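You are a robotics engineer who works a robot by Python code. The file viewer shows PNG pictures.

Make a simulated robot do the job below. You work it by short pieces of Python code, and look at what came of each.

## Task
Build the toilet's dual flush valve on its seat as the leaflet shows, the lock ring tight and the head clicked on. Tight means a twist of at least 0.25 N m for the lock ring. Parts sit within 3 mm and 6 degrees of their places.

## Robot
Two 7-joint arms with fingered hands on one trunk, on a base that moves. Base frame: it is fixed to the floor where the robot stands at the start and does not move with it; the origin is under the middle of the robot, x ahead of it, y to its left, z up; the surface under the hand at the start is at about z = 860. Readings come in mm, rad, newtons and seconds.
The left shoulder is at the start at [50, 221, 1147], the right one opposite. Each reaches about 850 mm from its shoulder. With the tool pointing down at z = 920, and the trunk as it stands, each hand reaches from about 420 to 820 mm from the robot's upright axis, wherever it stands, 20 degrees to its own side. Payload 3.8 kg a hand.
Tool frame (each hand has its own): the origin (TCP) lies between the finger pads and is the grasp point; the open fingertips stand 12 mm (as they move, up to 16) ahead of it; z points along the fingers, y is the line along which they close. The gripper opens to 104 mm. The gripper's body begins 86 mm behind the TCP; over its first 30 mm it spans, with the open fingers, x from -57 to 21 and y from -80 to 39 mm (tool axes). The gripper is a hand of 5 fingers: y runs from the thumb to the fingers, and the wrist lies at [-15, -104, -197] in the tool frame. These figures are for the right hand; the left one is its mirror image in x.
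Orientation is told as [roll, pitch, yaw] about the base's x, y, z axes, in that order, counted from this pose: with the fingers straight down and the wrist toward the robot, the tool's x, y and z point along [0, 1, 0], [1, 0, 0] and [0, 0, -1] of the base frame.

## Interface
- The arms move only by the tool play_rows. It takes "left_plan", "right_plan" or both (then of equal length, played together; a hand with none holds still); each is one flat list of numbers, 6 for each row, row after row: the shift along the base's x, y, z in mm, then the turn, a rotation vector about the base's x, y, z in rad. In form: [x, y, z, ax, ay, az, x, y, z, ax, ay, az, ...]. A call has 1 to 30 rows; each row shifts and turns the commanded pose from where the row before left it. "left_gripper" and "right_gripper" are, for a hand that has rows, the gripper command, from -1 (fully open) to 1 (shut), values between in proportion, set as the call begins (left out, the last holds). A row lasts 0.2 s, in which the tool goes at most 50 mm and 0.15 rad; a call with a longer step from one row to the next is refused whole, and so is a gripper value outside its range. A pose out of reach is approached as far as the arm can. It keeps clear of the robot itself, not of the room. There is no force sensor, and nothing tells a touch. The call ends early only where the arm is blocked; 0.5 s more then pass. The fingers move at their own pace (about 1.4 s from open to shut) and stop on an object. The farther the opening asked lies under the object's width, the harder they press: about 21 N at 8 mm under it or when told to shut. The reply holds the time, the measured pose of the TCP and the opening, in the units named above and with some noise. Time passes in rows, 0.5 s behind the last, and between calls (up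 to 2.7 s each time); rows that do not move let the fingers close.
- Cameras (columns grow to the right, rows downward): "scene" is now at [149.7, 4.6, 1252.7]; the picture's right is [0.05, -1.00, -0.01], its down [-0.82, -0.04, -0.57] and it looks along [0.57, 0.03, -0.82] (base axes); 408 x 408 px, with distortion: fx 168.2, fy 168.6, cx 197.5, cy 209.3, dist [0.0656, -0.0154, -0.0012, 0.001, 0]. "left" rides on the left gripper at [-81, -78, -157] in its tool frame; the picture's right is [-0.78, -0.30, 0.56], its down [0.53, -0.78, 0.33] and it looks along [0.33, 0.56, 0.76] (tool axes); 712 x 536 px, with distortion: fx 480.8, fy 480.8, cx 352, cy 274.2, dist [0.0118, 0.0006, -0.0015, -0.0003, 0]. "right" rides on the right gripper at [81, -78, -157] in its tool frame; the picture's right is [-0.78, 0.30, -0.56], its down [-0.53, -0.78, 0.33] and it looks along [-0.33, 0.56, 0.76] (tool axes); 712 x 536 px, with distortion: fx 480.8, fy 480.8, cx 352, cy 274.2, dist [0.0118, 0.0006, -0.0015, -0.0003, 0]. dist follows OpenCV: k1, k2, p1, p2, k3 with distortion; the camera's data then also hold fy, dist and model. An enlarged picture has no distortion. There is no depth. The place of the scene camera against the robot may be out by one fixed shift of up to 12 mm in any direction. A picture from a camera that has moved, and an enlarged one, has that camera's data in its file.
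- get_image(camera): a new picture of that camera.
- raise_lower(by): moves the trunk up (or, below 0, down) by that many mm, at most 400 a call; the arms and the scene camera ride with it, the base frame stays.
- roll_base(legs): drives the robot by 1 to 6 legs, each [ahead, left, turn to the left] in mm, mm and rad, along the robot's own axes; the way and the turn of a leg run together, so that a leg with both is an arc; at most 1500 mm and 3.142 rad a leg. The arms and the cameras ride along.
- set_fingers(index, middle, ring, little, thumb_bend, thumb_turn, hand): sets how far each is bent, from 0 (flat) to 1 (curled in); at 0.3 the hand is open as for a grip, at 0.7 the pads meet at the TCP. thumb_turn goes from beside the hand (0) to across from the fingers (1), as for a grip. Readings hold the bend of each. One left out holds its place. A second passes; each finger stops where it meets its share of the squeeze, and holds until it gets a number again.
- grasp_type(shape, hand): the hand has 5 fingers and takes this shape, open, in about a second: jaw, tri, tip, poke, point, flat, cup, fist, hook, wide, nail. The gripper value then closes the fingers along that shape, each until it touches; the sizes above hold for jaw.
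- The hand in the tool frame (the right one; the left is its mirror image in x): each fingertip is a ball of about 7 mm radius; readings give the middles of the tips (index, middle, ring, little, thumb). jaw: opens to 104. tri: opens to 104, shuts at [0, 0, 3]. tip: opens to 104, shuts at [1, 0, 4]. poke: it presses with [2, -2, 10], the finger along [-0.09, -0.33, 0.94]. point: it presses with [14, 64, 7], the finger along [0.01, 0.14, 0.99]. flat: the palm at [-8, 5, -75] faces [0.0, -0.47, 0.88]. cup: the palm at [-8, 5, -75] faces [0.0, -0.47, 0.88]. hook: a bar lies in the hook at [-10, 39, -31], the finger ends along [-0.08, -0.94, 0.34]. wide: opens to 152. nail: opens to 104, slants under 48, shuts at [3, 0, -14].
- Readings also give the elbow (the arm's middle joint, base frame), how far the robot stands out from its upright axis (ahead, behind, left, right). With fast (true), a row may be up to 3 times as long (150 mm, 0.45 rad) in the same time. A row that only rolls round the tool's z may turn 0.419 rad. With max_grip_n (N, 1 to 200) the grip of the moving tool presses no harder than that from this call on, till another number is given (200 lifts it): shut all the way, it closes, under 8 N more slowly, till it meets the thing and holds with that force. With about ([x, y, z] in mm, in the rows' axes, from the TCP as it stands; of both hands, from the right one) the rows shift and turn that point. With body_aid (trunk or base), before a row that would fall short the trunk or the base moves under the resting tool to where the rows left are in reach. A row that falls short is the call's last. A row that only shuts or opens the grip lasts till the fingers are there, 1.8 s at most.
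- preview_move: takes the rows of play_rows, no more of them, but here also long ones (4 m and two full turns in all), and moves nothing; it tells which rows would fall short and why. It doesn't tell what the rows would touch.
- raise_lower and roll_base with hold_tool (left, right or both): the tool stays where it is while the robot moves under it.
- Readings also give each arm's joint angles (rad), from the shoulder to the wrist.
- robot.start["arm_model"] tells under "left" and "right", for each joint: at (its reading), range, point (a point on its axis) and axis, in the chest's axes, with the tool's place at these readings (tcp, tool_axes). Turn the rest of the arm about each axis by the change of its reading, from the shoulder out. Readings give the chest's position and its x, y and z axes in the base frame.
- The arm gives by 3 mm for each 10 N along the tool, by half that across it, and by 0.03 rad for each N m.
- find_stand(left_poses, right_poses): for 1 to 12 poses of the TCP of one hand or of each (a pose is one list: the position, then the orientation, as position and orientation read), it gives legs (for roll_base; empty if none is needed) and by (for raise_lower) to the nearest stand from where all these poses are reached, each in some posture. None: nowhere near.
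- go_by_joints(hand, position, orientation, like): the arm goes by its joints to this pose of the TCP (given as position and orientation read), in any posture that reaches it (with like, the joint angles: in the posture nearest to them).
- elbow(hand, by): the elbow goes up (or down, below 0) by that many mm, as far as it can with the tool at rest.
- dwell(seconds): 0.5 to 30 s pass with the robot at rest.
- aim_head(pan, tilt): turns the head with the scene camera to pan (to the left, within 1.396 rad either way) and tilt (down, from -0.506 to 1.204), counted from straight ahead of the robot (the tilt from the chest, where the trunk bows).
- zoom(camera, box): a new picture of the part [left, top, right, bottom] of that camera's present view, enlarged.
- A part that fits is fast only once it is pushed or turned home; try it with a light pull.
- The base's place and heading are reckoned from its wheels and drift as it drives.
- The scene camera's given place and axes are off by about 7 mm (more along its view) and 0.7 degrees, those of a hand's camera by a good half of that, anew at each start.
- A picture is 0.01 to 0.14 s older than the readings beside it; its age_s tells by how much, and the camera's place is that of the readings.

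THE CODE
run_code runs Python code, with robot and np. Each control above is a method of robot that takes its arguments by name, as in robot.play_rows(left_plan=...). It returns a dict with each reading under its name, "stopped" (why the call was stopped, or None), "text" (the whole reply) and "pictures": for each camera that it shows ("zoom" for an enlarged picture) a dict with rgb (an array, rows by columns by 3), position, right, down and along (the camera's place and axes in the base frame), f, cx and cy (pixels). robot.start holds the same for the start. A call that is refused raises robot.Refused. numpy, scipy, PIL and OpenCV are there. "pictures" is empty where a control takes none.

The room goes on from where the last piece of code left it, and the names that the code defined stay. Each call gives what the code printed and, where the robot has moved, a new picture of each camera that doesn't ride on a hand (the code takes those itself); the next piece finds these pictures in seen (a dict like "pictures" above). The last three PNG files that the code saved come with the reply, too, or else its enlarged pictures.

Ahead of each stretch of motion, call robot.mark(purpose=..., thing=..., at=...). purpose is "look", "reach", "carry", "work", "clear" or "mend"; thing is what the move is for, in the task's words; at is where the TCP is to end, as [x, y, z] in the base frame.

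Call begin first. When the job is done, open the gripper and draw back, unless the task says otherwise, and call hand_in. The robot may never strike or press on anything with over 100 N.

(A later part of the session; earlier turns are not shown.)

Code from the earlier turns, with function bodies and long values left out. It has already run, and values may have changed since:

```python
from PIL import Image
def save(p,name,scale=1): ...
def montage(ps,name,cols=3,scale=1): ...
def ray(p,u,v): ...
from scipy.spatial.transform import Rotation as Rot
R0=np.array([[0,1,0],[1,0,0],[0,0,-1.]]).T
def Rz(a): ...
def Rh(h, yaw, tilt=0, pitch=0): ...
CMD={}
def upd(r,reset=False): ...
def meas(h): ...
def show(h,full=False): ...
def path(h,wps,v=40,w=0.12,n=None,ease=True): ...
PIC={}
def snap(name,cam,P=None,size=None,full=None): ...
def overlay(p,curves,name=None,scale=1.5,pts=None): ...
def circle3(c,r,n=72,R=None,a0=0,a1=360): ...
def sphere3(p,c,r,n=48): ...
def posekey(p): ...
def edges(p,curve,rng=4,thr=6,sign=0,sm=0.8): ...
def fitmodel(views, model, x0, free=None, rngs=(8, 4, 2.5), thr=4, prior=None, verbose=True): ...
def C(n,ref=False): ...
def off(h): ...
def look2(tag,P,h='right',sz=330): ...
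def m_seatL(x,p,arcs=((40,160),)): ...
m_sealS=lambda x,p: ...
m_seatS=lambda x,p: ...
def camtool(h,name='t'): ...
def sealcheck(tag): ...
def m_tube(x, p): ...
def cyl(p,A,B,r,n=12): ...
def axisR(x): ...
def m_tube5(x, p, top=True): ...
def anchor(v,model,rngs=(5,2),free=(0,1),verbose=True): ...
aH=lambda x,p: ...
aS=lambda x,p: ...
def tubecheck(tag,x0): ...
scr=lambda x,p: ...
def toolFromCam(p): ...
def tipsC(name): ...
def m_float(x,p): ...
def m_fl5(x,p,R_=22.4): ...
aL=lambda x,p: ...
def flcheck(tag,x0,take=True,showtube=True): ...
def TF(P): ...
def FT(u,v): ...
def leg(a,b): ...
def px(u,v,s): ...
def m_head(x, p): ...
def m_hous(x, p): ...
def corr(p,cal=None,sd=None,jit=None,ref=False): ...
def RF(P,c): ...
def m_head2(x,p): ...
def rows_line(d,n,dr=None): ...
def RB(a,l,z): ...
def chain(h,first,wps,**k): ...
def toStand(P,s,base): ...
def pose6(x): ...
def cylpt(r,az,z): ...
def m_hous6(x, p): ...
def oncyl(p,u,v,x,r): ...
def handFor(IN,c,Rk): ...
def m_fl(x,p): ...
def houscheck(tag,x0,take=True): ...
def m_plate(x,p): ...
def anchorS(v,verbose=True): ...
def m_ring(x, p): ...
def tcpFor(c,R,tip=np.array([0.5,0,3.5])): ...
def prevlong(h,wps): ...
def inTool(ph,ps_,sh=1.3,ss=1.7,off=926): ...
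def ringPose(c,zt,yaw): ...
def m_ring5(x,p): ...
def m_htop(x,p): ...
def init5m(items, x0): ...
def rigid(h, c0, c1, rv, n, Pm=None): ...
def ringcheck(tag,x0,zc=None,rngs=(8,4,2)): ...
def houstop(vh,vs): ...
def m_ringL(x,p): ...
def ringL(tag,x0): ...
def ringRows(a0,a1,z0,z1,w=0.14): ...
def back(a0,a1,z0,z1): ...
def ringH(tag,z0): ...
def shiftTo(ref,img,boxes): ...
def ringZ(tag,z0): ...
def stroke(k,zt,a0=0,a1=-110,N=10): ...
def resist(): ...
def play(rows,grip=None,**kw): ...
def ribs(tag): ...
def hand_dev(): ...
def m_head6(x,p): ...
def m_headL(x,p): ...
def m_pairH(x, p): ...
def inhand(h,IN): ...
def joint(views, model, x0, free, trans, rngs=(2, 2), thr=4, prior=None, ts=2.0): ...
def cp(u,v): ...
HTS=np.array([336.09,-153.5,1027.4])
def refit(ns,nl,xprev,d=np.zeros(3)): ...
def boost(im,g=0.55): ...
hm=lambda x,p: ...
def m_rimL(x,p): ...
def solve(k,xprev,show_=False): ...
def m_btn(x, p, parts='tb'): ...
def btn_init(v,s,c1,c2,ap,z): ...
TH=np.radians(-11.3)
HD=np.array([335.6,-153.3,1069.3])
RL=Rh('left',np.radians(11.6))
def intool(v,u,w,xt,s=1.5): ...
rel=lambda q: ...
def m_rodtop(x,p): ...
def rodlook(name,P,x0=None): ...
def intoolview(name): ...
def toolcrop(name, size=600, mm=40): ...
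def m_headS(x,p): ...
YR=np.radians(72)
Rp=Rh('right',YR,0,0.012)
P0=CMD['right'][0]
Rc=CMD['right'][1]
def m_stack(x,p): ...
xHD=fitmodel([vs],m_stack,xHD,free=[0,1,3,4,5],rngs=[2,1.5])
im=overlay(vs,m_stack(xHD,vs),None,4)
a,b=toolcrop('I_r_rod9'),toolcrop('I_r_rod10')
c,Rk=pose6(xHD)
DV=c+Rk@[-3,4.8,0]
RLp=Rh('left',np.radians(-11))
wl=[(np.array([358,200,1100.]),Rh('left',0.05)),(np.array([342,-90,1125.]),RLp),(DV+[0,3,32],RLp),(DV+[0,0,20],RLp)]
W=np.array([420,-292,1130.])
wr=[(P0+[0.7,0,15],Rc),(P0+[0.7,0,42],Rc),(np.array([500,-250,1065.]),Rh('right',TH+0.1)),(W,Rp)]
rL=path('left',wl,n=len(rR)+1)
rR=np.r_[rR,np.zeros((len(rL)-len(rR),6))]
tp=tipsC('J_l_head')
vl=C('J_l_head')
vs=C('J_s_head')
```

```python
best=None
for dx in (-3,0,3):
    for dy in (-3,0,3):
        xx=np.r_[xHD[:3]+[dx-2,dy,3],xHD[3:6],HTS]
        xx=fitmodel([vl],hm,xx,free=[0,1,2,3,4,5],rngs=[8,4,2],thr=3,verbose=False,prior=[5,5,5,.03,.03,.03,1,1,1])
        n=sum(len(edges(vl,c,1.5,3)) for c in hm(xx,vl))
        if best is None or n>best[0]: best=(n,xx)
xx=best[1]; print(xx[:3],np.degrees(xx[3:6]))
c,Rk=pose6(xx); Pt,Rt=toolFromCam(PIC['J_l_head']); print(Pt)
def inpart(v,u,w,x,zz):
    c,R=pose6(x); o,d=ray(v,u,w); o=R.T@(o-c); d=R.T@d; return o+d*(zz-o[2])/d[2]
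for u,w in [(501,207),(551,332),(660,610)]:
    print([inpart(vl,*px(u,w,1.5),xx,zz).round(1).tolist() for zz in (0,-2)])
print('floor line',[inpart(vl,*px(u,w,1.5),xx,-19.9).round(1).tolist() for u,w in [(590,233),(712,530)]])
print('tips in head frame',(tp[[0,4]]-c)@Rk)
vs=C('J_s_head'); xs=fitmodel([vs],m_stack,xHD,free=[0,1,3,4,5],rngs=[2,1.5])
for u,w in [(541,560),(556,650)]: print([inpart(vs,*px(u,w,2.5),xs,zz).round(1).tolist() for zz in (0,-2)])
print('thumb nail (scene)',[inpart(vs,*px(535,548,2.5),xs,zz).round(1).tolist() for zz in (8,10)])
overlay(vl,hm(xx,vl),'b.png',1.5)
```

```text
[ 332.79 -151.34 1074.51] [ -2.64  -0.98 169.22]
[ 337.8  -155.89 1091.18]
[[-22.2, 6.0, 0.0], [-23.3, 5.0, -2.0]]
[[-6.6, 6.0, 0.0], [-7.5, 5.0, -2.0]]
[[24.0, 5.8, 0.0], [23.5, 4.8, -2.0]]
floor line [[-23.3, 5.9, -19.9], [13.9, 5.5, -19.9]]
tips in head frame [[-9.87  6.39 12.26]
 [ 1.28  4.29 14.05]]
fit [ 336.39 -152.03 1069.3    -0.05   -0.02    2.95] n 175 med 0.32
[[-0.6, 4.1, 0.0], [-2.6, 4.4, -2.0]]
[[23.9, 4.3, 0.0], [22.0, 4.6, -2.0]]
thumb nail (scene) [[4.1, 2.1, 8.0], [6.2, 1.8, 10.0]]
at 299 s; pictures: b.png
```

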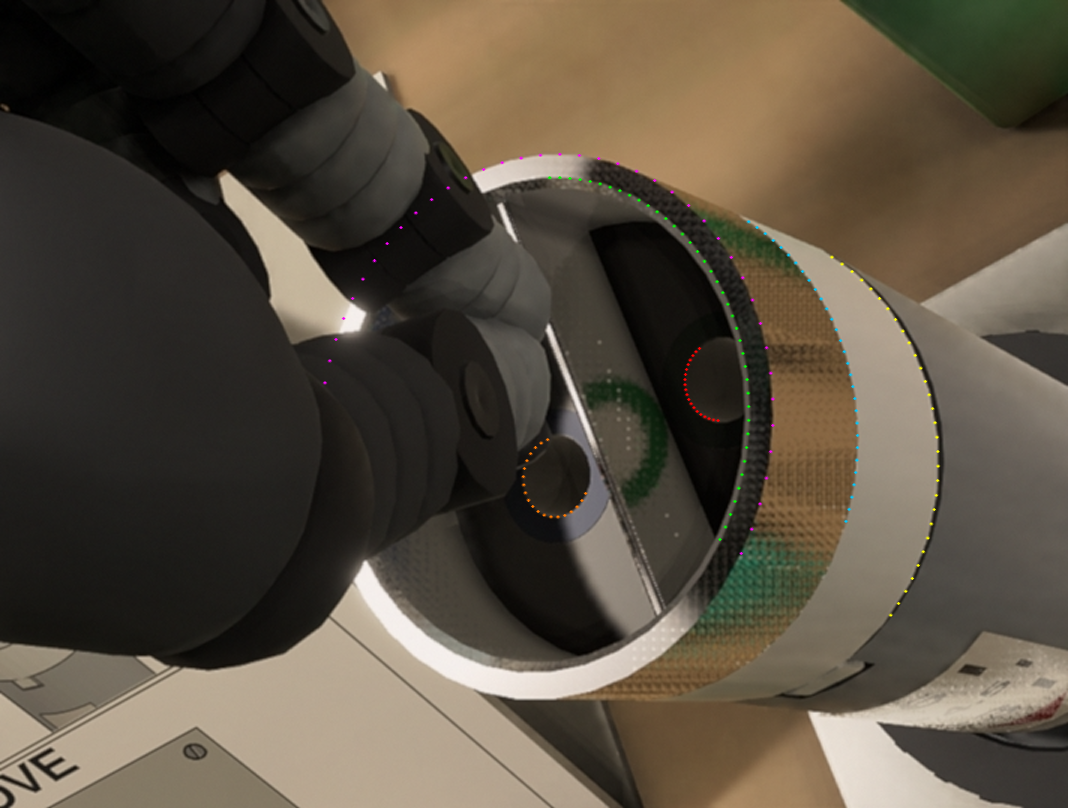

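```python
rows=np.array([[-0.5,-0.3,-4,0,0,0],[-0.5,-0.3,-3.5,0,0,0],[0,-0.3,-3,0,0,0],[0,-0.3,-2.5,0,0,0]])
play({'left':rows}); show('left',True)
def headnow(name):
    snap(name,'scene',HD+[0,0,-10],68); vs=C(name)
    m=lambda x,p:[circle3(pose6(x)[0],28,40,pose6(x)[1],a0=-130,a1=130)]+m_stack(x,p)[1:3]+m_stack(x,p)[7:]
    best=None
    for s in (0,0.5,1):
        x0=xHD*(1-s)+s*np.r_[HTS+[0,0,41.9],0,0,xHD[5]]
        x=fitmodel([vs],m,x0,free=[0,1,3,4],rngs=[2,1.5],verbose=False); n=sum(len(edges(vs,c,1.0,5)) for c in m(x,vs))
        if best is None or n>best[0]: best=(n,x)
    x=best[1]; xh=fitmodel([vs],lambda x,p:cyl(p,np.array([x[0],x[1],1022]),np.array([x[0],x[1],960]),28.1,24),[336.1,-153.6],free=[1],rngs=[2,1.5],verbose=False)
    low=x[:3]-pose6(x)[1][:,2]*41.9
    print('head',x[:3],'tilt',np.degrees(x[3:5]),'lower centre',low,'housing y',xh[1].round(2),'apparent lift',((low[:2]-[336.1,-153.6])@[0.937,-0.35]*1.0).round(2))
    return x
x=headnow('J_s_head2'); save(PIC['J_s_head2'],'a.png',2.5); snap('J_l_head2','left',HD,260); save(PIC['J_l_head2'],'b.png',1.3)
```

```text
TEXT: ["left joints allow a turn about the tool's z of: [2.618, -1.745]"]
left t 300.4 pos [ 336.6 -157.6 1083. ] ori [-0.003, -0.004, -0.195] open 0.2 | meas-cmd [-0.8  1.   6.4] [-4. -4. -3.]
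  tips [[-2.3, 3.8, 3.9], [8.9, -3.3, -55.6], [25.1, -5.8, -62.3], [36.8, -6.0, -68.0], [3.0, -4.5, 2.1]] bend [0.7, 0.99, 1.0, 1.0, 0.7, 1.0] 
  q [1.108, 0.22, -1.143, 1.716, 0.483, -1.724, 1.203] elbow [207.5, 191.7, 1179.0] chest [-150.5, 13.5, 1304.0] [0.9693, -0.2451, -0.0186] base [-124.7, 9.4, -0.247]
head [ 336.95 -153.52 1069.3 ] tilt [-0.14  0.95] lower centre [ 336.26 -153.62 1027.41] housing y -153.74 apparent lift 0.15
at 301 s; pictures: scene, a.png, b.png
```

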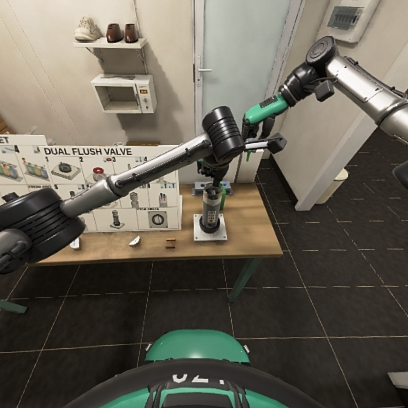

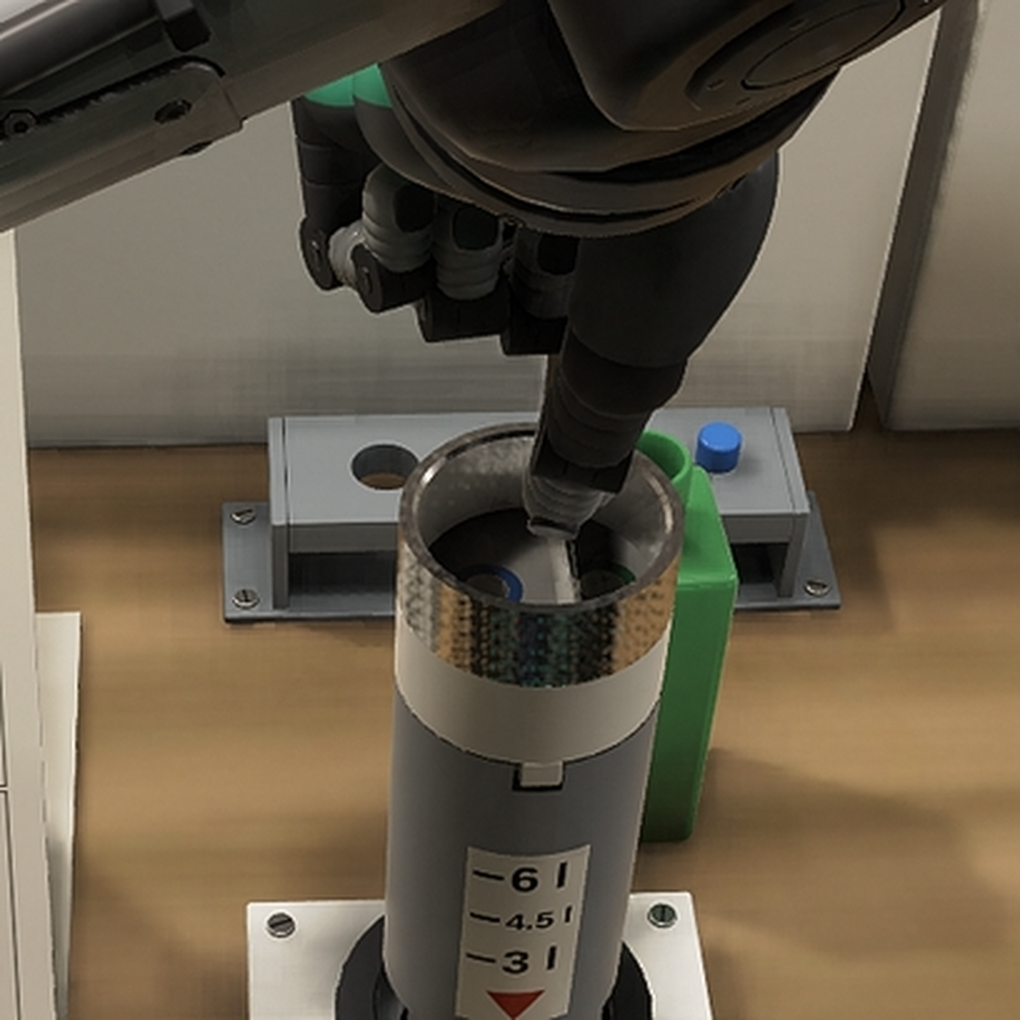

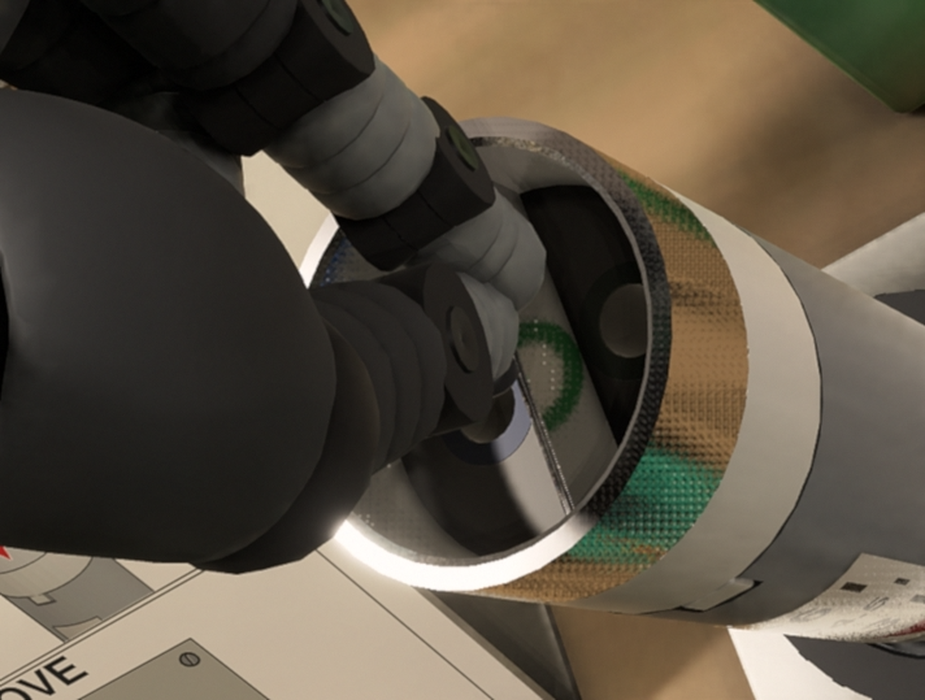

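```python
ROD=dict(rh=6.5,hh=9.4,rs=3.75,L=40.0)
def m_rod(x,p):
    # top centre, tilt; [5]=shaft radius, [6]=length
    c=np.array(x[:3]); R=axisR(x[3:5]); a=R[:,2]; o=R.T@(np.array(p['position'])-c); az=np.degrees(np.arctan2(o[1],o[0])); rs,L=x[5],x[6]
    el=np.arctan2(o[2],np.hypot(o[0],o[1])); h0=ROD['hh']+5.5*np.tan(el)+1.5
    Ls=cyl(p,c-a*h0,c-a*(L-2),rs,14)
    if p['cam']!='scene': Ls[0]=Ls[0] ; 
    Ls+=[circle3(c-a*(L-0.9),rs-0.15,12,R,a0=az-65,a1=az+65), circle3(c-a*(ROD['hh']-0.3),ROD['rh'],12,R,a0=az-60,a1=az+(5 if p['cam']!='scene' else 55)), circle3(c-a*0.6,ROD['rh']-0.3,12,R,a0=az+140,a1=az+215)]
    return Ls
vr=C('I_r_rod11'); vs=C('I_s_rod11'); Pt,Rt=toolFromCam(PIC['I_r_rod11'])
x0=np.r_[Pt+Rt@[0.3,0.4,2.5],0,0,3.75,40]
montage([overlay(vr,m_rod(x0,vr),None,1.3),overlay(vs,m_rod(x0,vs),None,1.7)],'a.png',2)
```

```text
at 301 s; pictures: a.png
```

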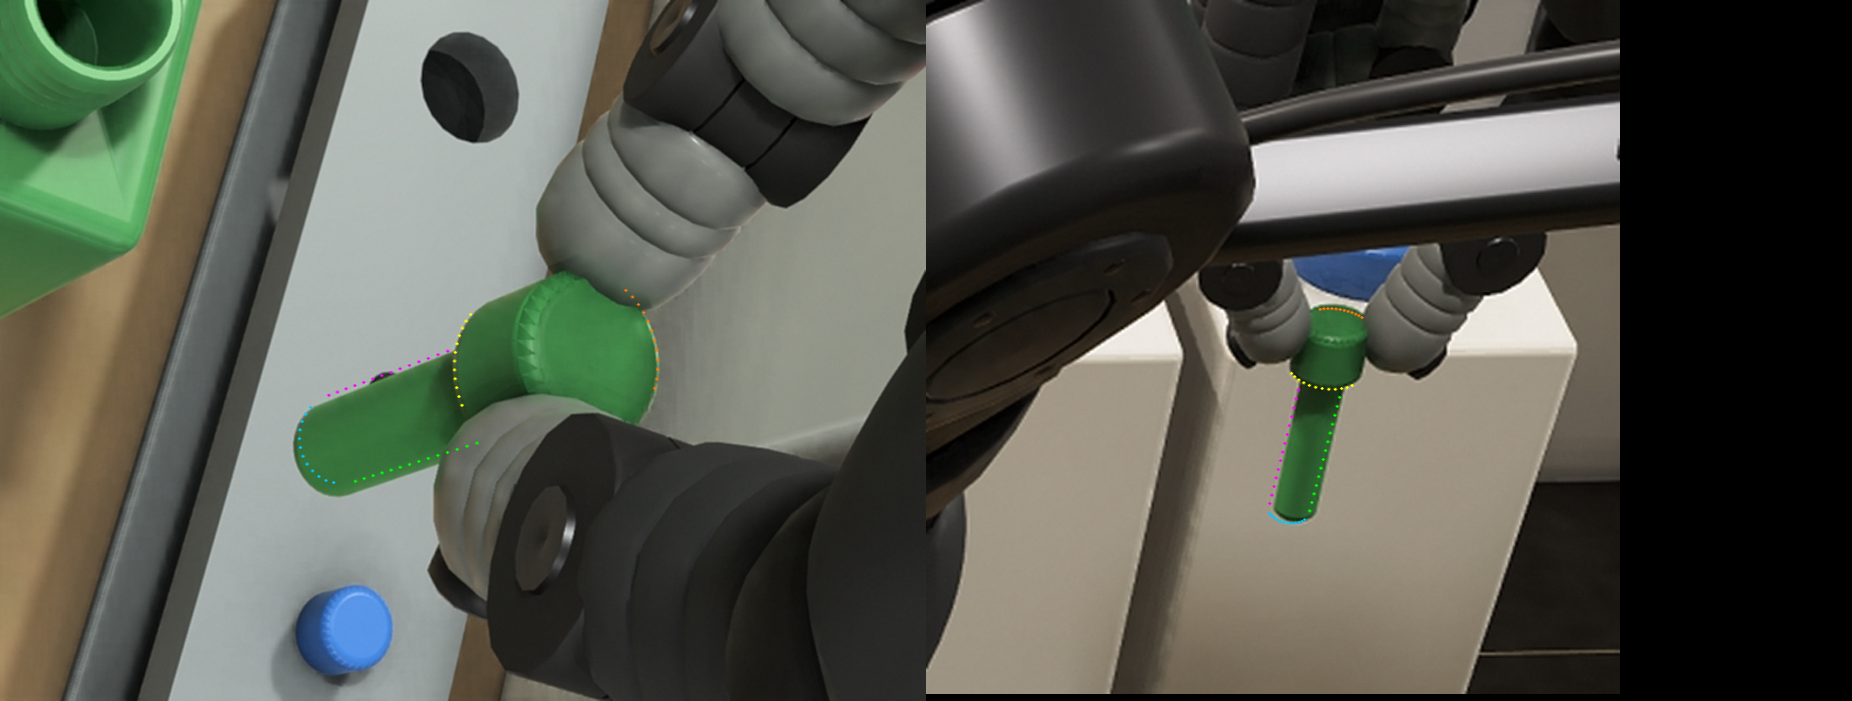

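```python
xa=fitmodel([vr],m_rod,x0,free=[0,1,3,4,5],rngs=[10,5,3,2],prior=[2,2,2,.05,.05,1,1])
vs['sh']=np.array([0.3,0.6,-0.5])
xg,V=joint([vr,vs],m_rod,xa,[0,1,3,4,5,6],None,rngs=(4,3,2,2),thr=4,prior=[2,2,2,.05,.05,1,2],ts=3)
print(np.degrees(xg[3:5]))
a=axisR(xg[3:5])[:,2]; tipW=xg[:3]-a*xg[6]
INR=dict(top=Rt.T@(xg[:3]-Pt),tip=Rt.T@(tipW-Pt),ax=Rt.T@a); print(INR)
montage([overlay(V[0],m_rod(xg,V[0]),None,1.3),overlay(V[1],m_rod(xg,V[1]),None,1.7)],'a.png',2)
```

```text
fit [ 421.73 -293.11 1125.64   -0.02    0.01    3.94   40.  ] n 61 med 0.13
joint [ 421.77 -293.05 1125.64   -0.02    0.01    3.93   39.56] shift [ 5.32 -3.62 -4.3 ] med 0.17
[-1.35  0.81]
{'top': array([0.29, 0.27, 2.5 ]), 'tip': array([ 0.53, -1.3 , 42.03]), 'ax': array([-0.01,  0.04, -1.  ])}
at 301 s; pictures: a.png
```

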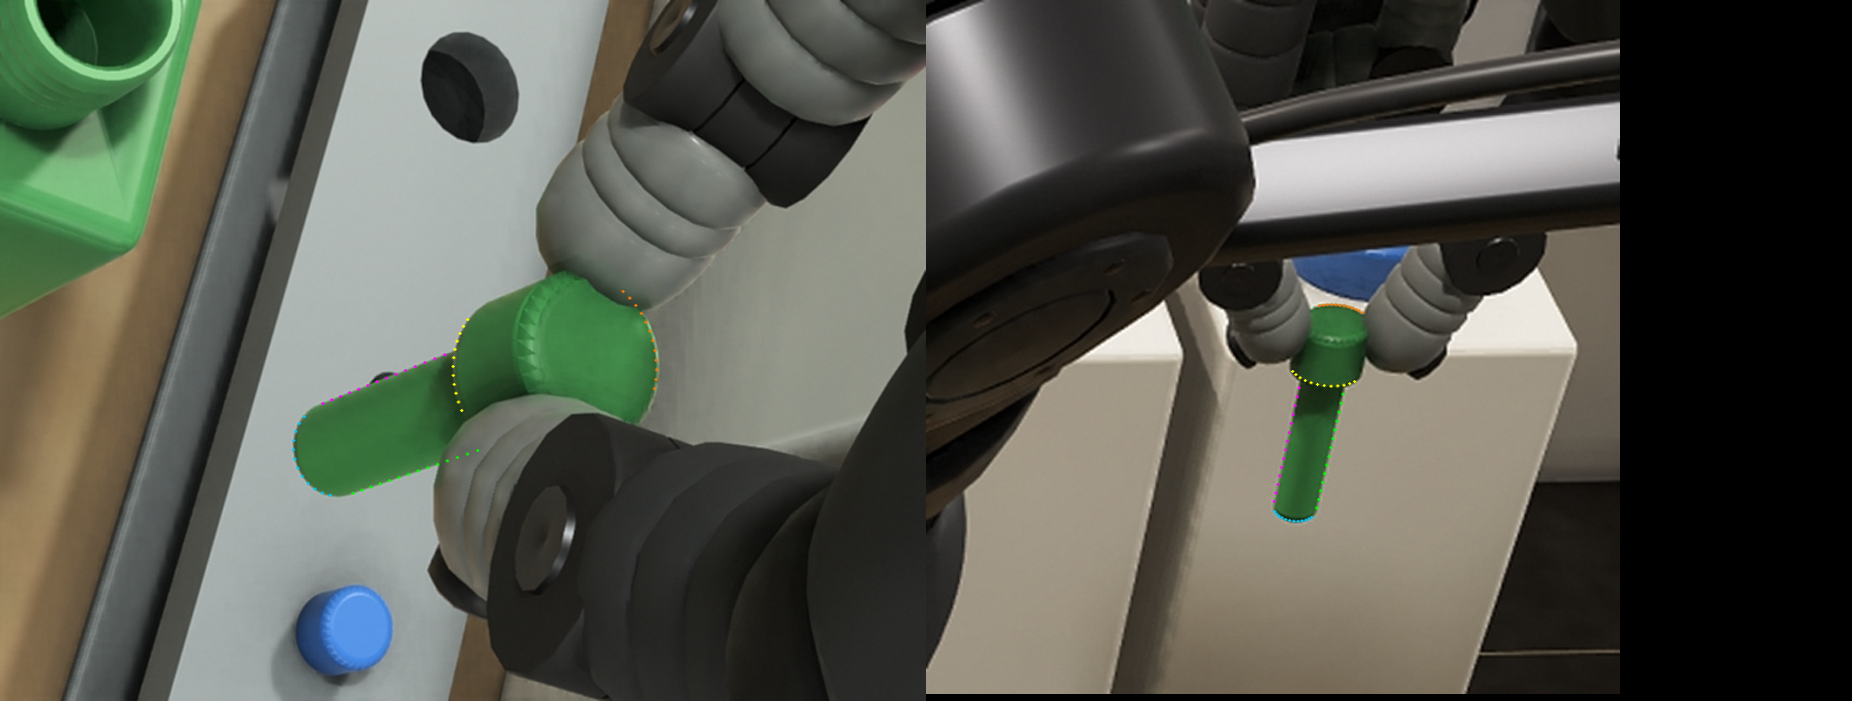

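```python
play({'left':np.array([[0,0.3,-2,0,0,0],[0,0.2,-2,0,0,0]])}); show('left')
x=headnow('J_s_head3')
robot.mark(purpose='carry',thing='green rod',at=[332.4,-166.4,1085.0])
HC=np.array([335.0,-153.2,1071.0]); KA=np.radians(169.3)
HG=HC+Rz(KA)@[0,13.4,-19.9]; HB=HC+Rz(KA)@[0,-10,-19.9]
def rodpose(INR,tip,yaw):
    R=Rh('right',yaw); a=R@INR['ax']; rv=np.cross(a,[0,0,1.]); R=Rot.from_rotvec(rv).as_matrix()@R
    return np.array(tip)-R@INR['tip'],R
Pg,Rg=rodpose(INR,HG+[0,0,9],YR); print(Pg,Rot.from_matrix(Rg@R0.T).as_euler('xyz'))
PL=CMD['left'][0]
rL=chain('left',[[0,0,6,0,0,0],[0,0,12,0,0,0]],[(PL+[2,25,45],RLp),(np.array([352,60,1120.]),Rh('left',-0.05)),(np.array([368,260,1040.]),RL),(np.array([374,312,960.]),RL)],v=42)
n=len(rL); print(n)
rR=np.r_[np.zeros((6,6)),path('right',[(Pg+[22,-30,36],Rg),(Pg+[0,0,22],Rg),(Pg,Rg)],n=n-6)]
print(np.c_[CMD['left'][0]+np.cumsum(rL[:,:3],0),CMD['right'][0]+np.cumsum(rR[:,:3],0)].round(0))
print(robot.preview_move(right_plan=[float(v) for v in rR.ravel()],left_plan=[float(v) for v in rL.ravel()])['text'])
save(PIC['J_s_head3'],'a.png',2)
```

```text
TEXT: ["left joints allow a turn about the tool's z of: [2.793, -1.745]"]
left t 301.6 pos [ 334.5 -161.6 1081. ] ori [-0.007, -0.004, -0.198] open 0.2 | meas-cmd [-2.9 -3.5  8.4] [-8. -3. -6.]
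head [ 336.89 -153.6  1069.3 ] tilt [-0.17  0.94] lower centre [ 336.21 -153.72 1027.41] housing y -154.04 apparent lift 0.14
[ 332.65 -166.81 1102.15] [-0.01 -0.04  1.26]
17
[[ 337. -158. 1079.  420. -292. 1130.]
 [ 337. -158. 1091.  420. -292. 1130.]
 [ 338. -148. 1106.  420. -292. 1130.]
 [ 340. -123. 1118.  420. -292. 1130.]
 [ 343.  -86. 1119.  420. -292. 1130.]
 [ 345.  -43. 1120.  420. -292. 1130.]
 [ 348.    1. 1120.  416. -285. 1132.]
 [ 351.   43. 1120.  407. -272. 1134.]
 [ 354.   84. 1119.  396. -256. 1136.]
 [ 357.  125. 1110.  385. -240. 1137.]
 [ 360.  166. 1095.  374. -224. 1138.]
 [ 363.  205. 1076.  363. -209. 1138.]
 [ 366.  240. 1055.  352. -194. 1138.]
 [ 369.  269. 1032.  339. -175. 1133.]
 [ 372.  292.  999.  333. -167. 1122.]
 [ 373.  307.  972.  333. -167. 1109.]
 [ 374.  312.  960.  333. -167. 1102.]]
every row is in reach
left fingertips at the last pose, as now bent (base frame): [[375.0, 310.0, 958.0], [369.0, 321.0, 1017.0], [363.0, 336.0, 1024.0], [360.0, 346.0, 1030.0], [371.0, 317.0, 960.0]]
right fingertips at the last pose, as now bent (base frame): [[337.0, -156.0, 1099.0], [340.0, -174.0, 1159.0], [355.0, -183.0, 1166.0], [366.0, -187.0, 1172.0], [331.0, -179.0, 1098.0]]
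at 302 s; pictures: scene, a.png
```

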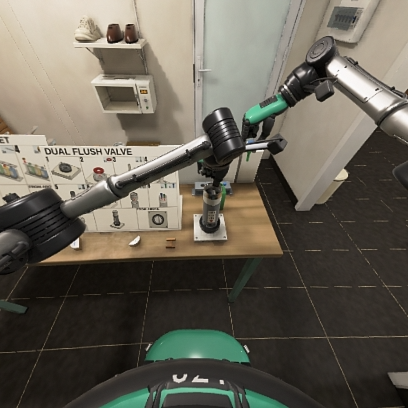

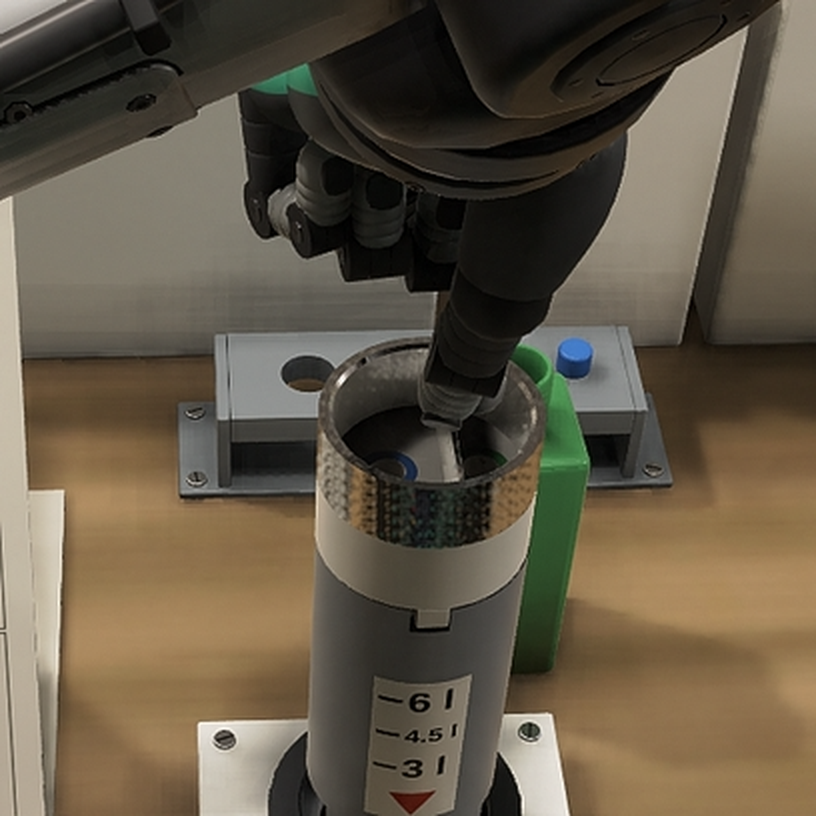

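```python
rL=chain('left',[[0,0,6,0,0,0],[0,0,12,0,0,0]],[(PL+[2,25,45],RLp),(np.array([352,60,1120.]),Rh('left',-0.05)),(np.array([366,270,1060.]),RL),(np.array([372,325,1005.]),RL)],n=15)
n=len(rL)
rR=np.r_[np.zeros((6,6)),path('right',[(Pg+[22,-30,36],Rg),(Pg+[0,0,22],Rg),(Pg,Rg)],n=n-6)]
play({'left':rL,'right':rR}); show('left'); show('right',True)
snap('K_s1','scene',HD+[0,-5,5],56); snap('K_r1','right',HC+[0,-5,0],260)
save(PIC['K_s1'],'a.png',2.5); save(PIC['K_r1'],'b.png',1.5)
```

```text
TEXT: ["left joints allow a turn about the tool's z of: [0.524, -2.094]", "right joints allow a turn about the tool's z of: [3.665, -2.094]"]
left t 305.7 pos [ 371.1  324.2 1002.4] ori [-0.003, 0.001, 0.2] open 0.2 | meas-cmd [-0.9 -0.8 -2.6] [-3.  0. -2.]
right t 305.7 pos [ 335.4 -168.9 1101.7] ori [-0.003, -0.037, 1.253] open 7.0 | meas-cmd [ 2.7 -2.1 -0.4] [-2.  4. -4.]
  tips [[0.7, 12.2, 3.6], [-7.8, -2.3, -57.1], [-25.1, -5.5, -63.8], [-36.8, -6.0, -69.9], [0.5, -11.9, 3.4]] bend [0.66, 1.0, 1.0, 1.0, 0.68, 1.0] 
  q [1.271, 0.674, -1.155, 1.553, 1.756, -1.244, -0.73] elbow [22.1, -425.8, 1237.4] chest [-149.9, 12.7, 1302.1] [0.9693, -0.2451, -0.0193] base [-124.7, 9.4, -0.247]
at 306 s; pictures: scene, a.png, b.png
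```

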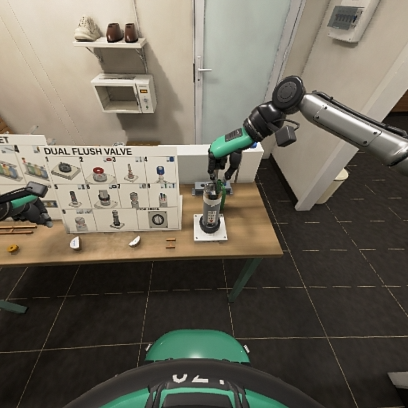

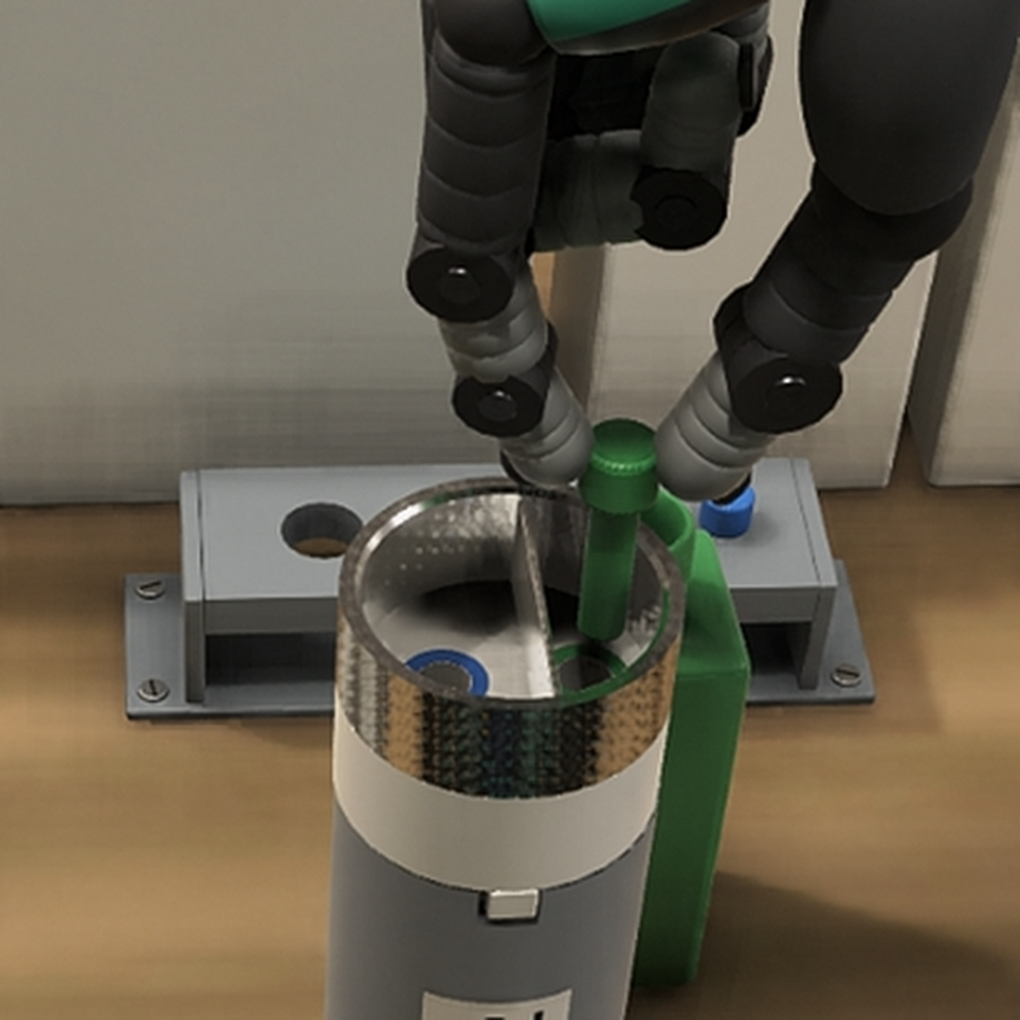

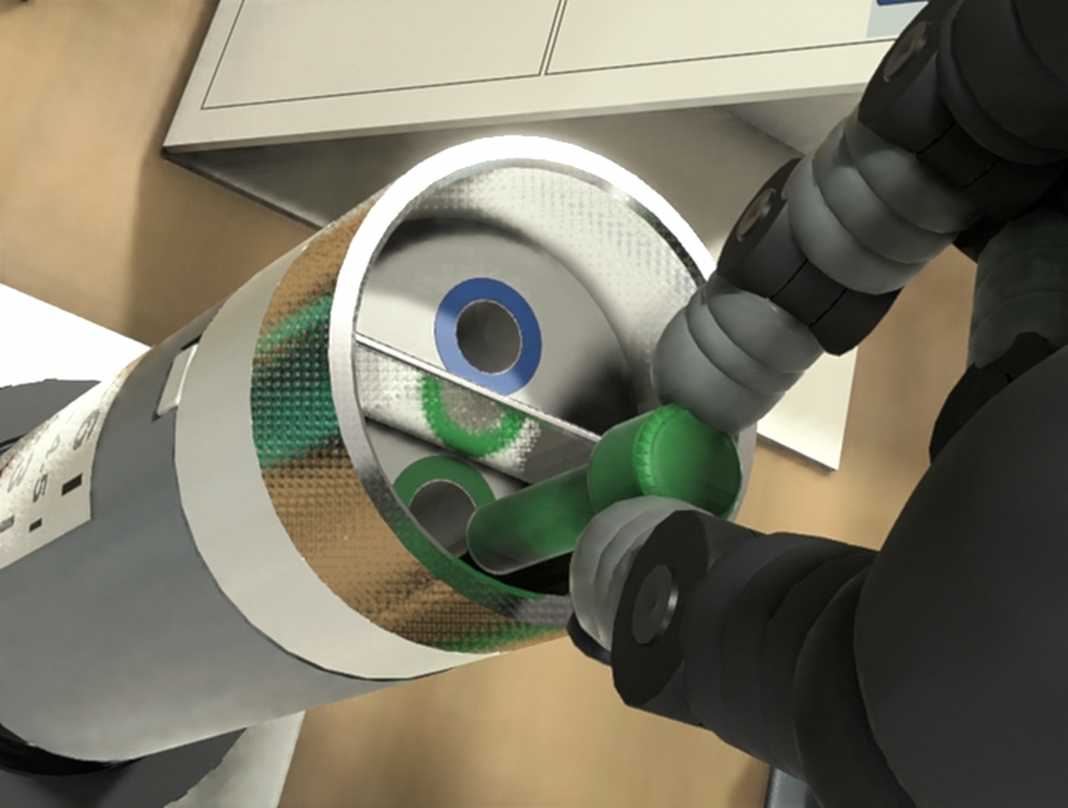

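```python
def m_headR(x,p):
    c,R=pose6(x); a=R[:,2]; b=-R[:,1]; f=c-a*19.9; o=R.T@(np.array(p['position'])-c); az=np.degrees(np.arctan2(o[1],o[0]))
    if p['cam']=='scene':
        return [circle3(c,28,50,R,a0=-140,a1=100),circle3(c-a*19.85,28,40,R,a0=-85,a1=70),circle3(c-a*41.9,28,40,R,a0=-85,a1=70),circle3(f+b*10,7.4,14,R,a0=90,a1=230),circle3(f+b*10,4.4,12,R,a0=90,a1=230)]
    return [circle3(c,28,40,R,a0=-20,a1=az+45),circle3(c-a*19.85,28,30,R,a0=az-65,a1=az+55),circle3(c-a*41.9,28,30,R,a0=az-65,a1=az+55),circle3(f+b*10,7.4,24,R,a0=110,a1=370),circle3(f+b*10,4.4,24,R),circle3(f-b*13.4,4.4,12,R,a0=200,a1=320),circle3(f-b*13.4,7.4,12,R,a0=200,a1=320),circle3(f,24.25,20,R,a0=190,a1=290)]
def multifit(v,model,x0,free,offs,rngs,prior,thr=4):
    best=None
    for o in offs:
        xx=np.array(x0,float); xx[:3]+=o
        try: xx=fitmodel([v],model,xx,free=free,rngs=rngs,thr=thr,verbose=False,prior=prior)
        except Exception as e: continue
        n=sum(len(edges(v,c,1.25,thr)) for c in model(xx,v))
        if best is None or n>best[0]: best=(n,xx)
    return best[1]
GRID=[np.array([a,b,0.]) for a in(-3,0,3) for b in(-3,0,3)]
GRID1=[np.array([a,b,0.]) for a in(-1.5,0,1.5) for b in(-1.5,0,1.5)]
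def rodrel(ns,nr,hole,INR,rodparts=None,show_=True):
    vs=C(ns); vr=C(nr); Pt,Rt=toolFromCam(PIC[nr])
    hs=fitmodel([vs],m_headR,np.r_[336.9,-153.55,1069.3,-0.003,0.016,KA],free=[0,1,3,4],rngs=[2,1.5],verbose=False)
    hr=multifit(vr,m_headR,np.r_[HC,-0.003,0.012,KA],[0,1,2,3,4,5],GRID,[8,4,2],[5,5,5,.02,.02,.03])
    a=Rt@INR['ax']; rv=np.cross([0,0,1.],a); x0=np.r_[Pt+Rt@INR['top'],rv[:2],3.93,39.56]
    mr=m_rod if rodparts is None else (lambda x,p:[m_rod(x,p)[i] for i in rodparts])
    xr=fitmodel([vr],mr,x0,free=[0,1,3,4],rngs=[4,2],verbose=False,prior=[1,1,1,.03,.03,1,1],thr=4)
    off_=[0,13.4,-19.9] if hole=='G' else [0,-10,-19.9]
    Hs=pose6(hs)[0]+pose6(hs)[1]@off_; Hr=pose6(hr)[0]+pose6(hr)[1]@off_
    x1=xr.copy(); x1[:3]+=Hs-Hr
    xs=multifit(vs,mr,x1,[0,1,3,4],GRID1,[3,2],[3,3,3,.01,.01,1,1])
    tip=lambda x:x[:3]-axisR(x[3:5])[:,2]*x[6]
    ds=Hs-tip(xs); dr=Hr-tip(xr)
    rs=Hs-np.array(vs['position']); rs/=np.linalg.norm(rs); rr=Hr-np.array(vr['position']); rr/=np.linalg.norm(rr)
    t=np.linalg.lstsq(np.c_[rs,-rr],dr-ds,rcond=None)[0]; d=(ds+t[0]*rs+dr+t[1]*rr)/2
    print('head scene',hs[:3],np.degrees(hs[3:5]),'head cam',hr[:3],np.degrees(hr[3:6]))
    print('ds',ds,'dr',dr,'-> hole-tip',d,'miss',np.linalg.norm(ds+t[0]*rs-dr-t[1]*rr).round(2),'rod tilt',np.degrees(xr[3:5]),np.degrees(xs[3:5]),'top in tool',Rt.T@(xr[:3]-Pt))
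    if show_: overlay(vs,m_headR(hs,vs)+mr(xs,vs),'a.png',2.5); overlay(vr,m_headR(hr,vr)+mr(xr,vr),'b.png',1.5)
    return d
d1=rodrel('K_s1','K_r1','G',INR)
```

```text
head scene [ 336.85 -153.34 1069.3 ] [0.05 0.69] head cam [ 334.46 -152.05 1071.41] [ -0.02   0.41 170.26]
ds [-2.58  3.   -8.16] dr [-2.    3.76 -8.16] -> hole-tip [-2.68  3.35 -7.56] miss 0.79 rod tilt [-0.02  0.25] [0.08 0.27] top in tool [0.3  0.09 2.49]
at 306 s; pictures: a.png, b.png
```

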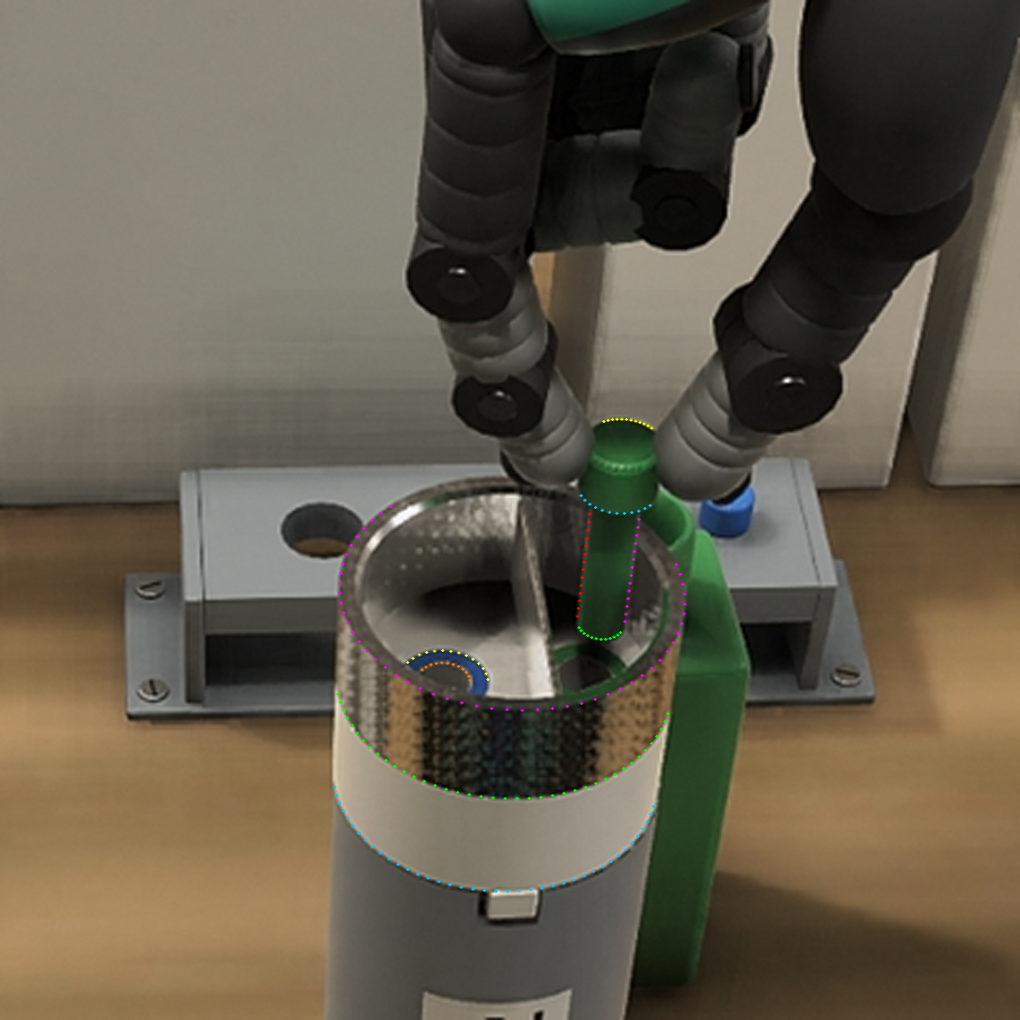

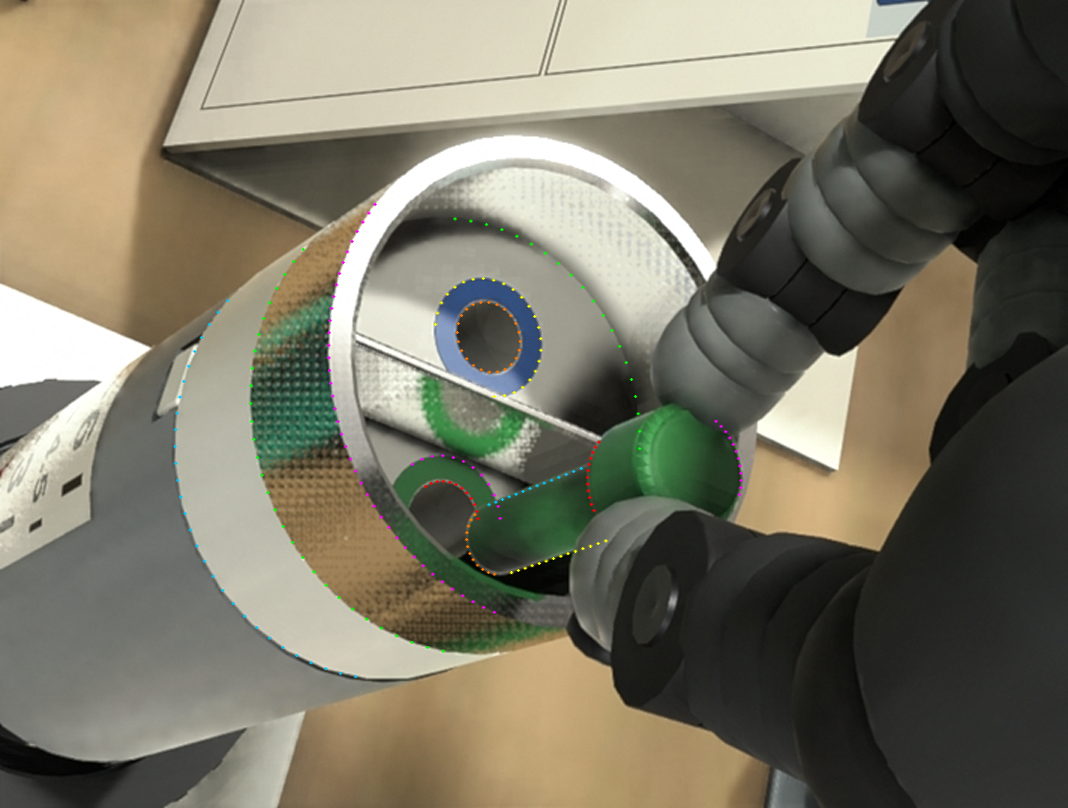

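```python
play({'right':np.array([[-0.6,1.3,-2.5,0,0,0],[-0.5,1.0,-2.0,0,0,0]])}); show('right')
snap('K_s2','scene',HD+[0,-5,5],56); snap('K_r2','right',HC+[0,-5,0],260)
d2=rodrel('K_s2','K_r2','G',INR)
```

```text
TEXT: ["right joints allow a turn about the tool's z of: [3.665, -2.269]"]
right t 306.6 pos [ 334.4 -166.5 1098.3] ori [-0.003, -0.037, 1.253] open 7.0 | meas-cmd [ 2.8 -2.   0.7] [-2.  4. -4.]
head scene [ 336.87 -153.31 1069.3 ] [0.08 0.8 ] head cam [ 335.07 -151.94 1071.53] [  0.05   0.45 170.21]
ds [-1.79  0.24 -3.99] dr [-1.2   1.02 -3.99] -> hole-tip [-1.93  0.61 -3.34] miss 0.79 rod tilt [-0.34  0.3 ] [-0.45  0.49] top in tool [0.44 0.24 2.5 ]
at 307 s; pictures: scene, a.png, b.png
```

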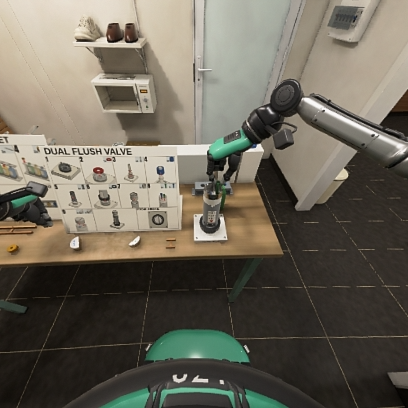

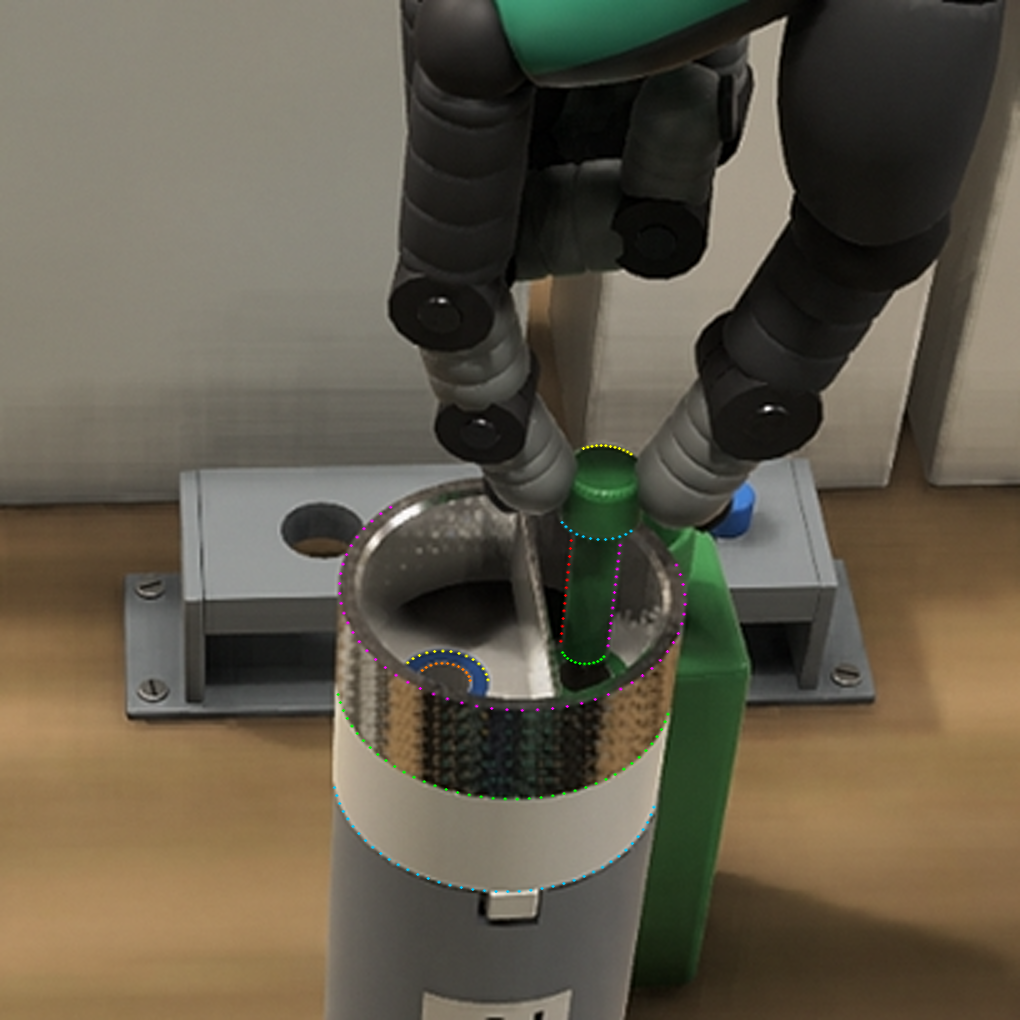

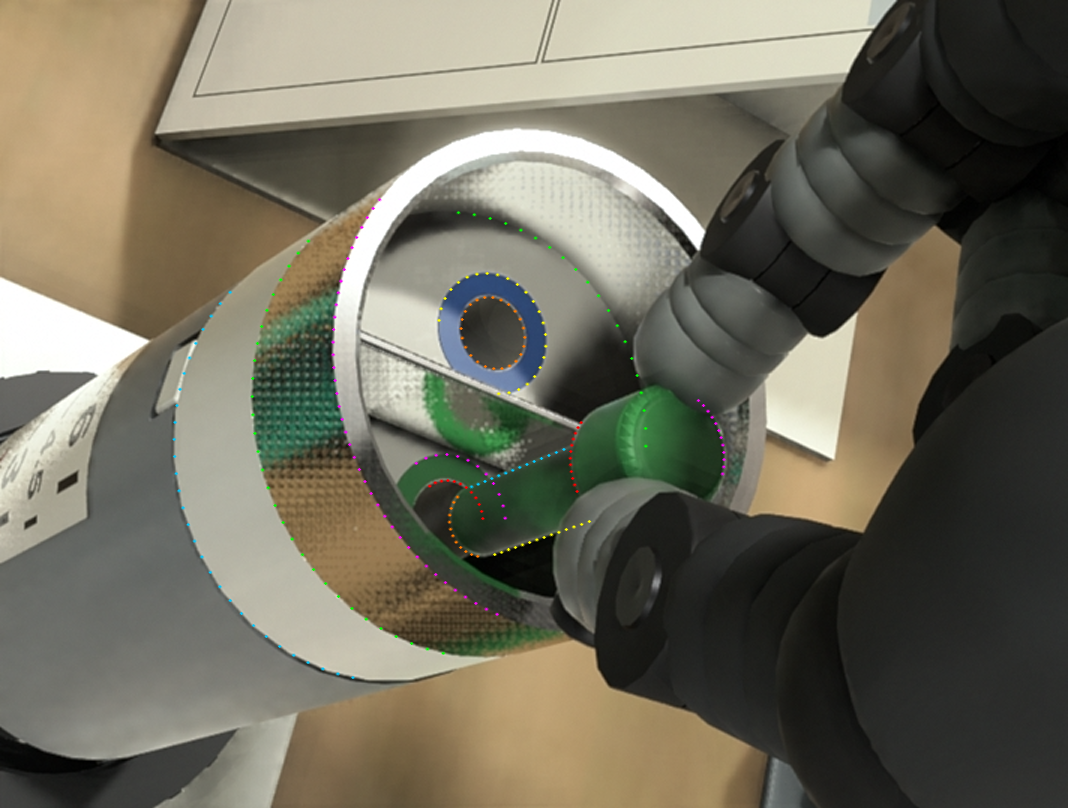

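```python
play({'right':np.array([[-1.7,0.5,-0.6,0,0,0],[0,0,-0.8,0,0,0]])}); show('right')
snap('K_s3','scene',HD+[0,-5,5],56); snap('K_r3','right',HC+[0,-5,0],260)
d3=rodrel('K_s3','K_r3','G',INR)
snap('K_r3z','right',HG+[0,0,3],110); save(PIC['K_r3z'],'c.png',1.3)
```

```text
TEXT: ["right joints allow a turn about the tool's z of: [3.665, -2.269]"]
right t 309.6 pos [ 331.8 -165.7 1097.4] ori [-0.003, -0.037, 1.253] open 7.0 | meas-cmd [ 1.9 -1.7  1.2] [-2.  4. -4.]
head scene [ 336.91 -153.38 1069.3 ] [0.04 0.8 ] head cam [ 335.12 -152.01 1071.92] [  0.04   0.42 170.16]
ds [ 0.59 -0.48 -3.24] dr [ 1.42  0.32 -3.24] -> hole-tip [ 0.62 -0.12 -2.65] miss 0.97 rod tilt [-0.35  0.47] [-0.48  0.44] top in tool [0.43 0.22 2.5 ]
at 312 s; pictures: scene, a.png, b.png, c.png
```

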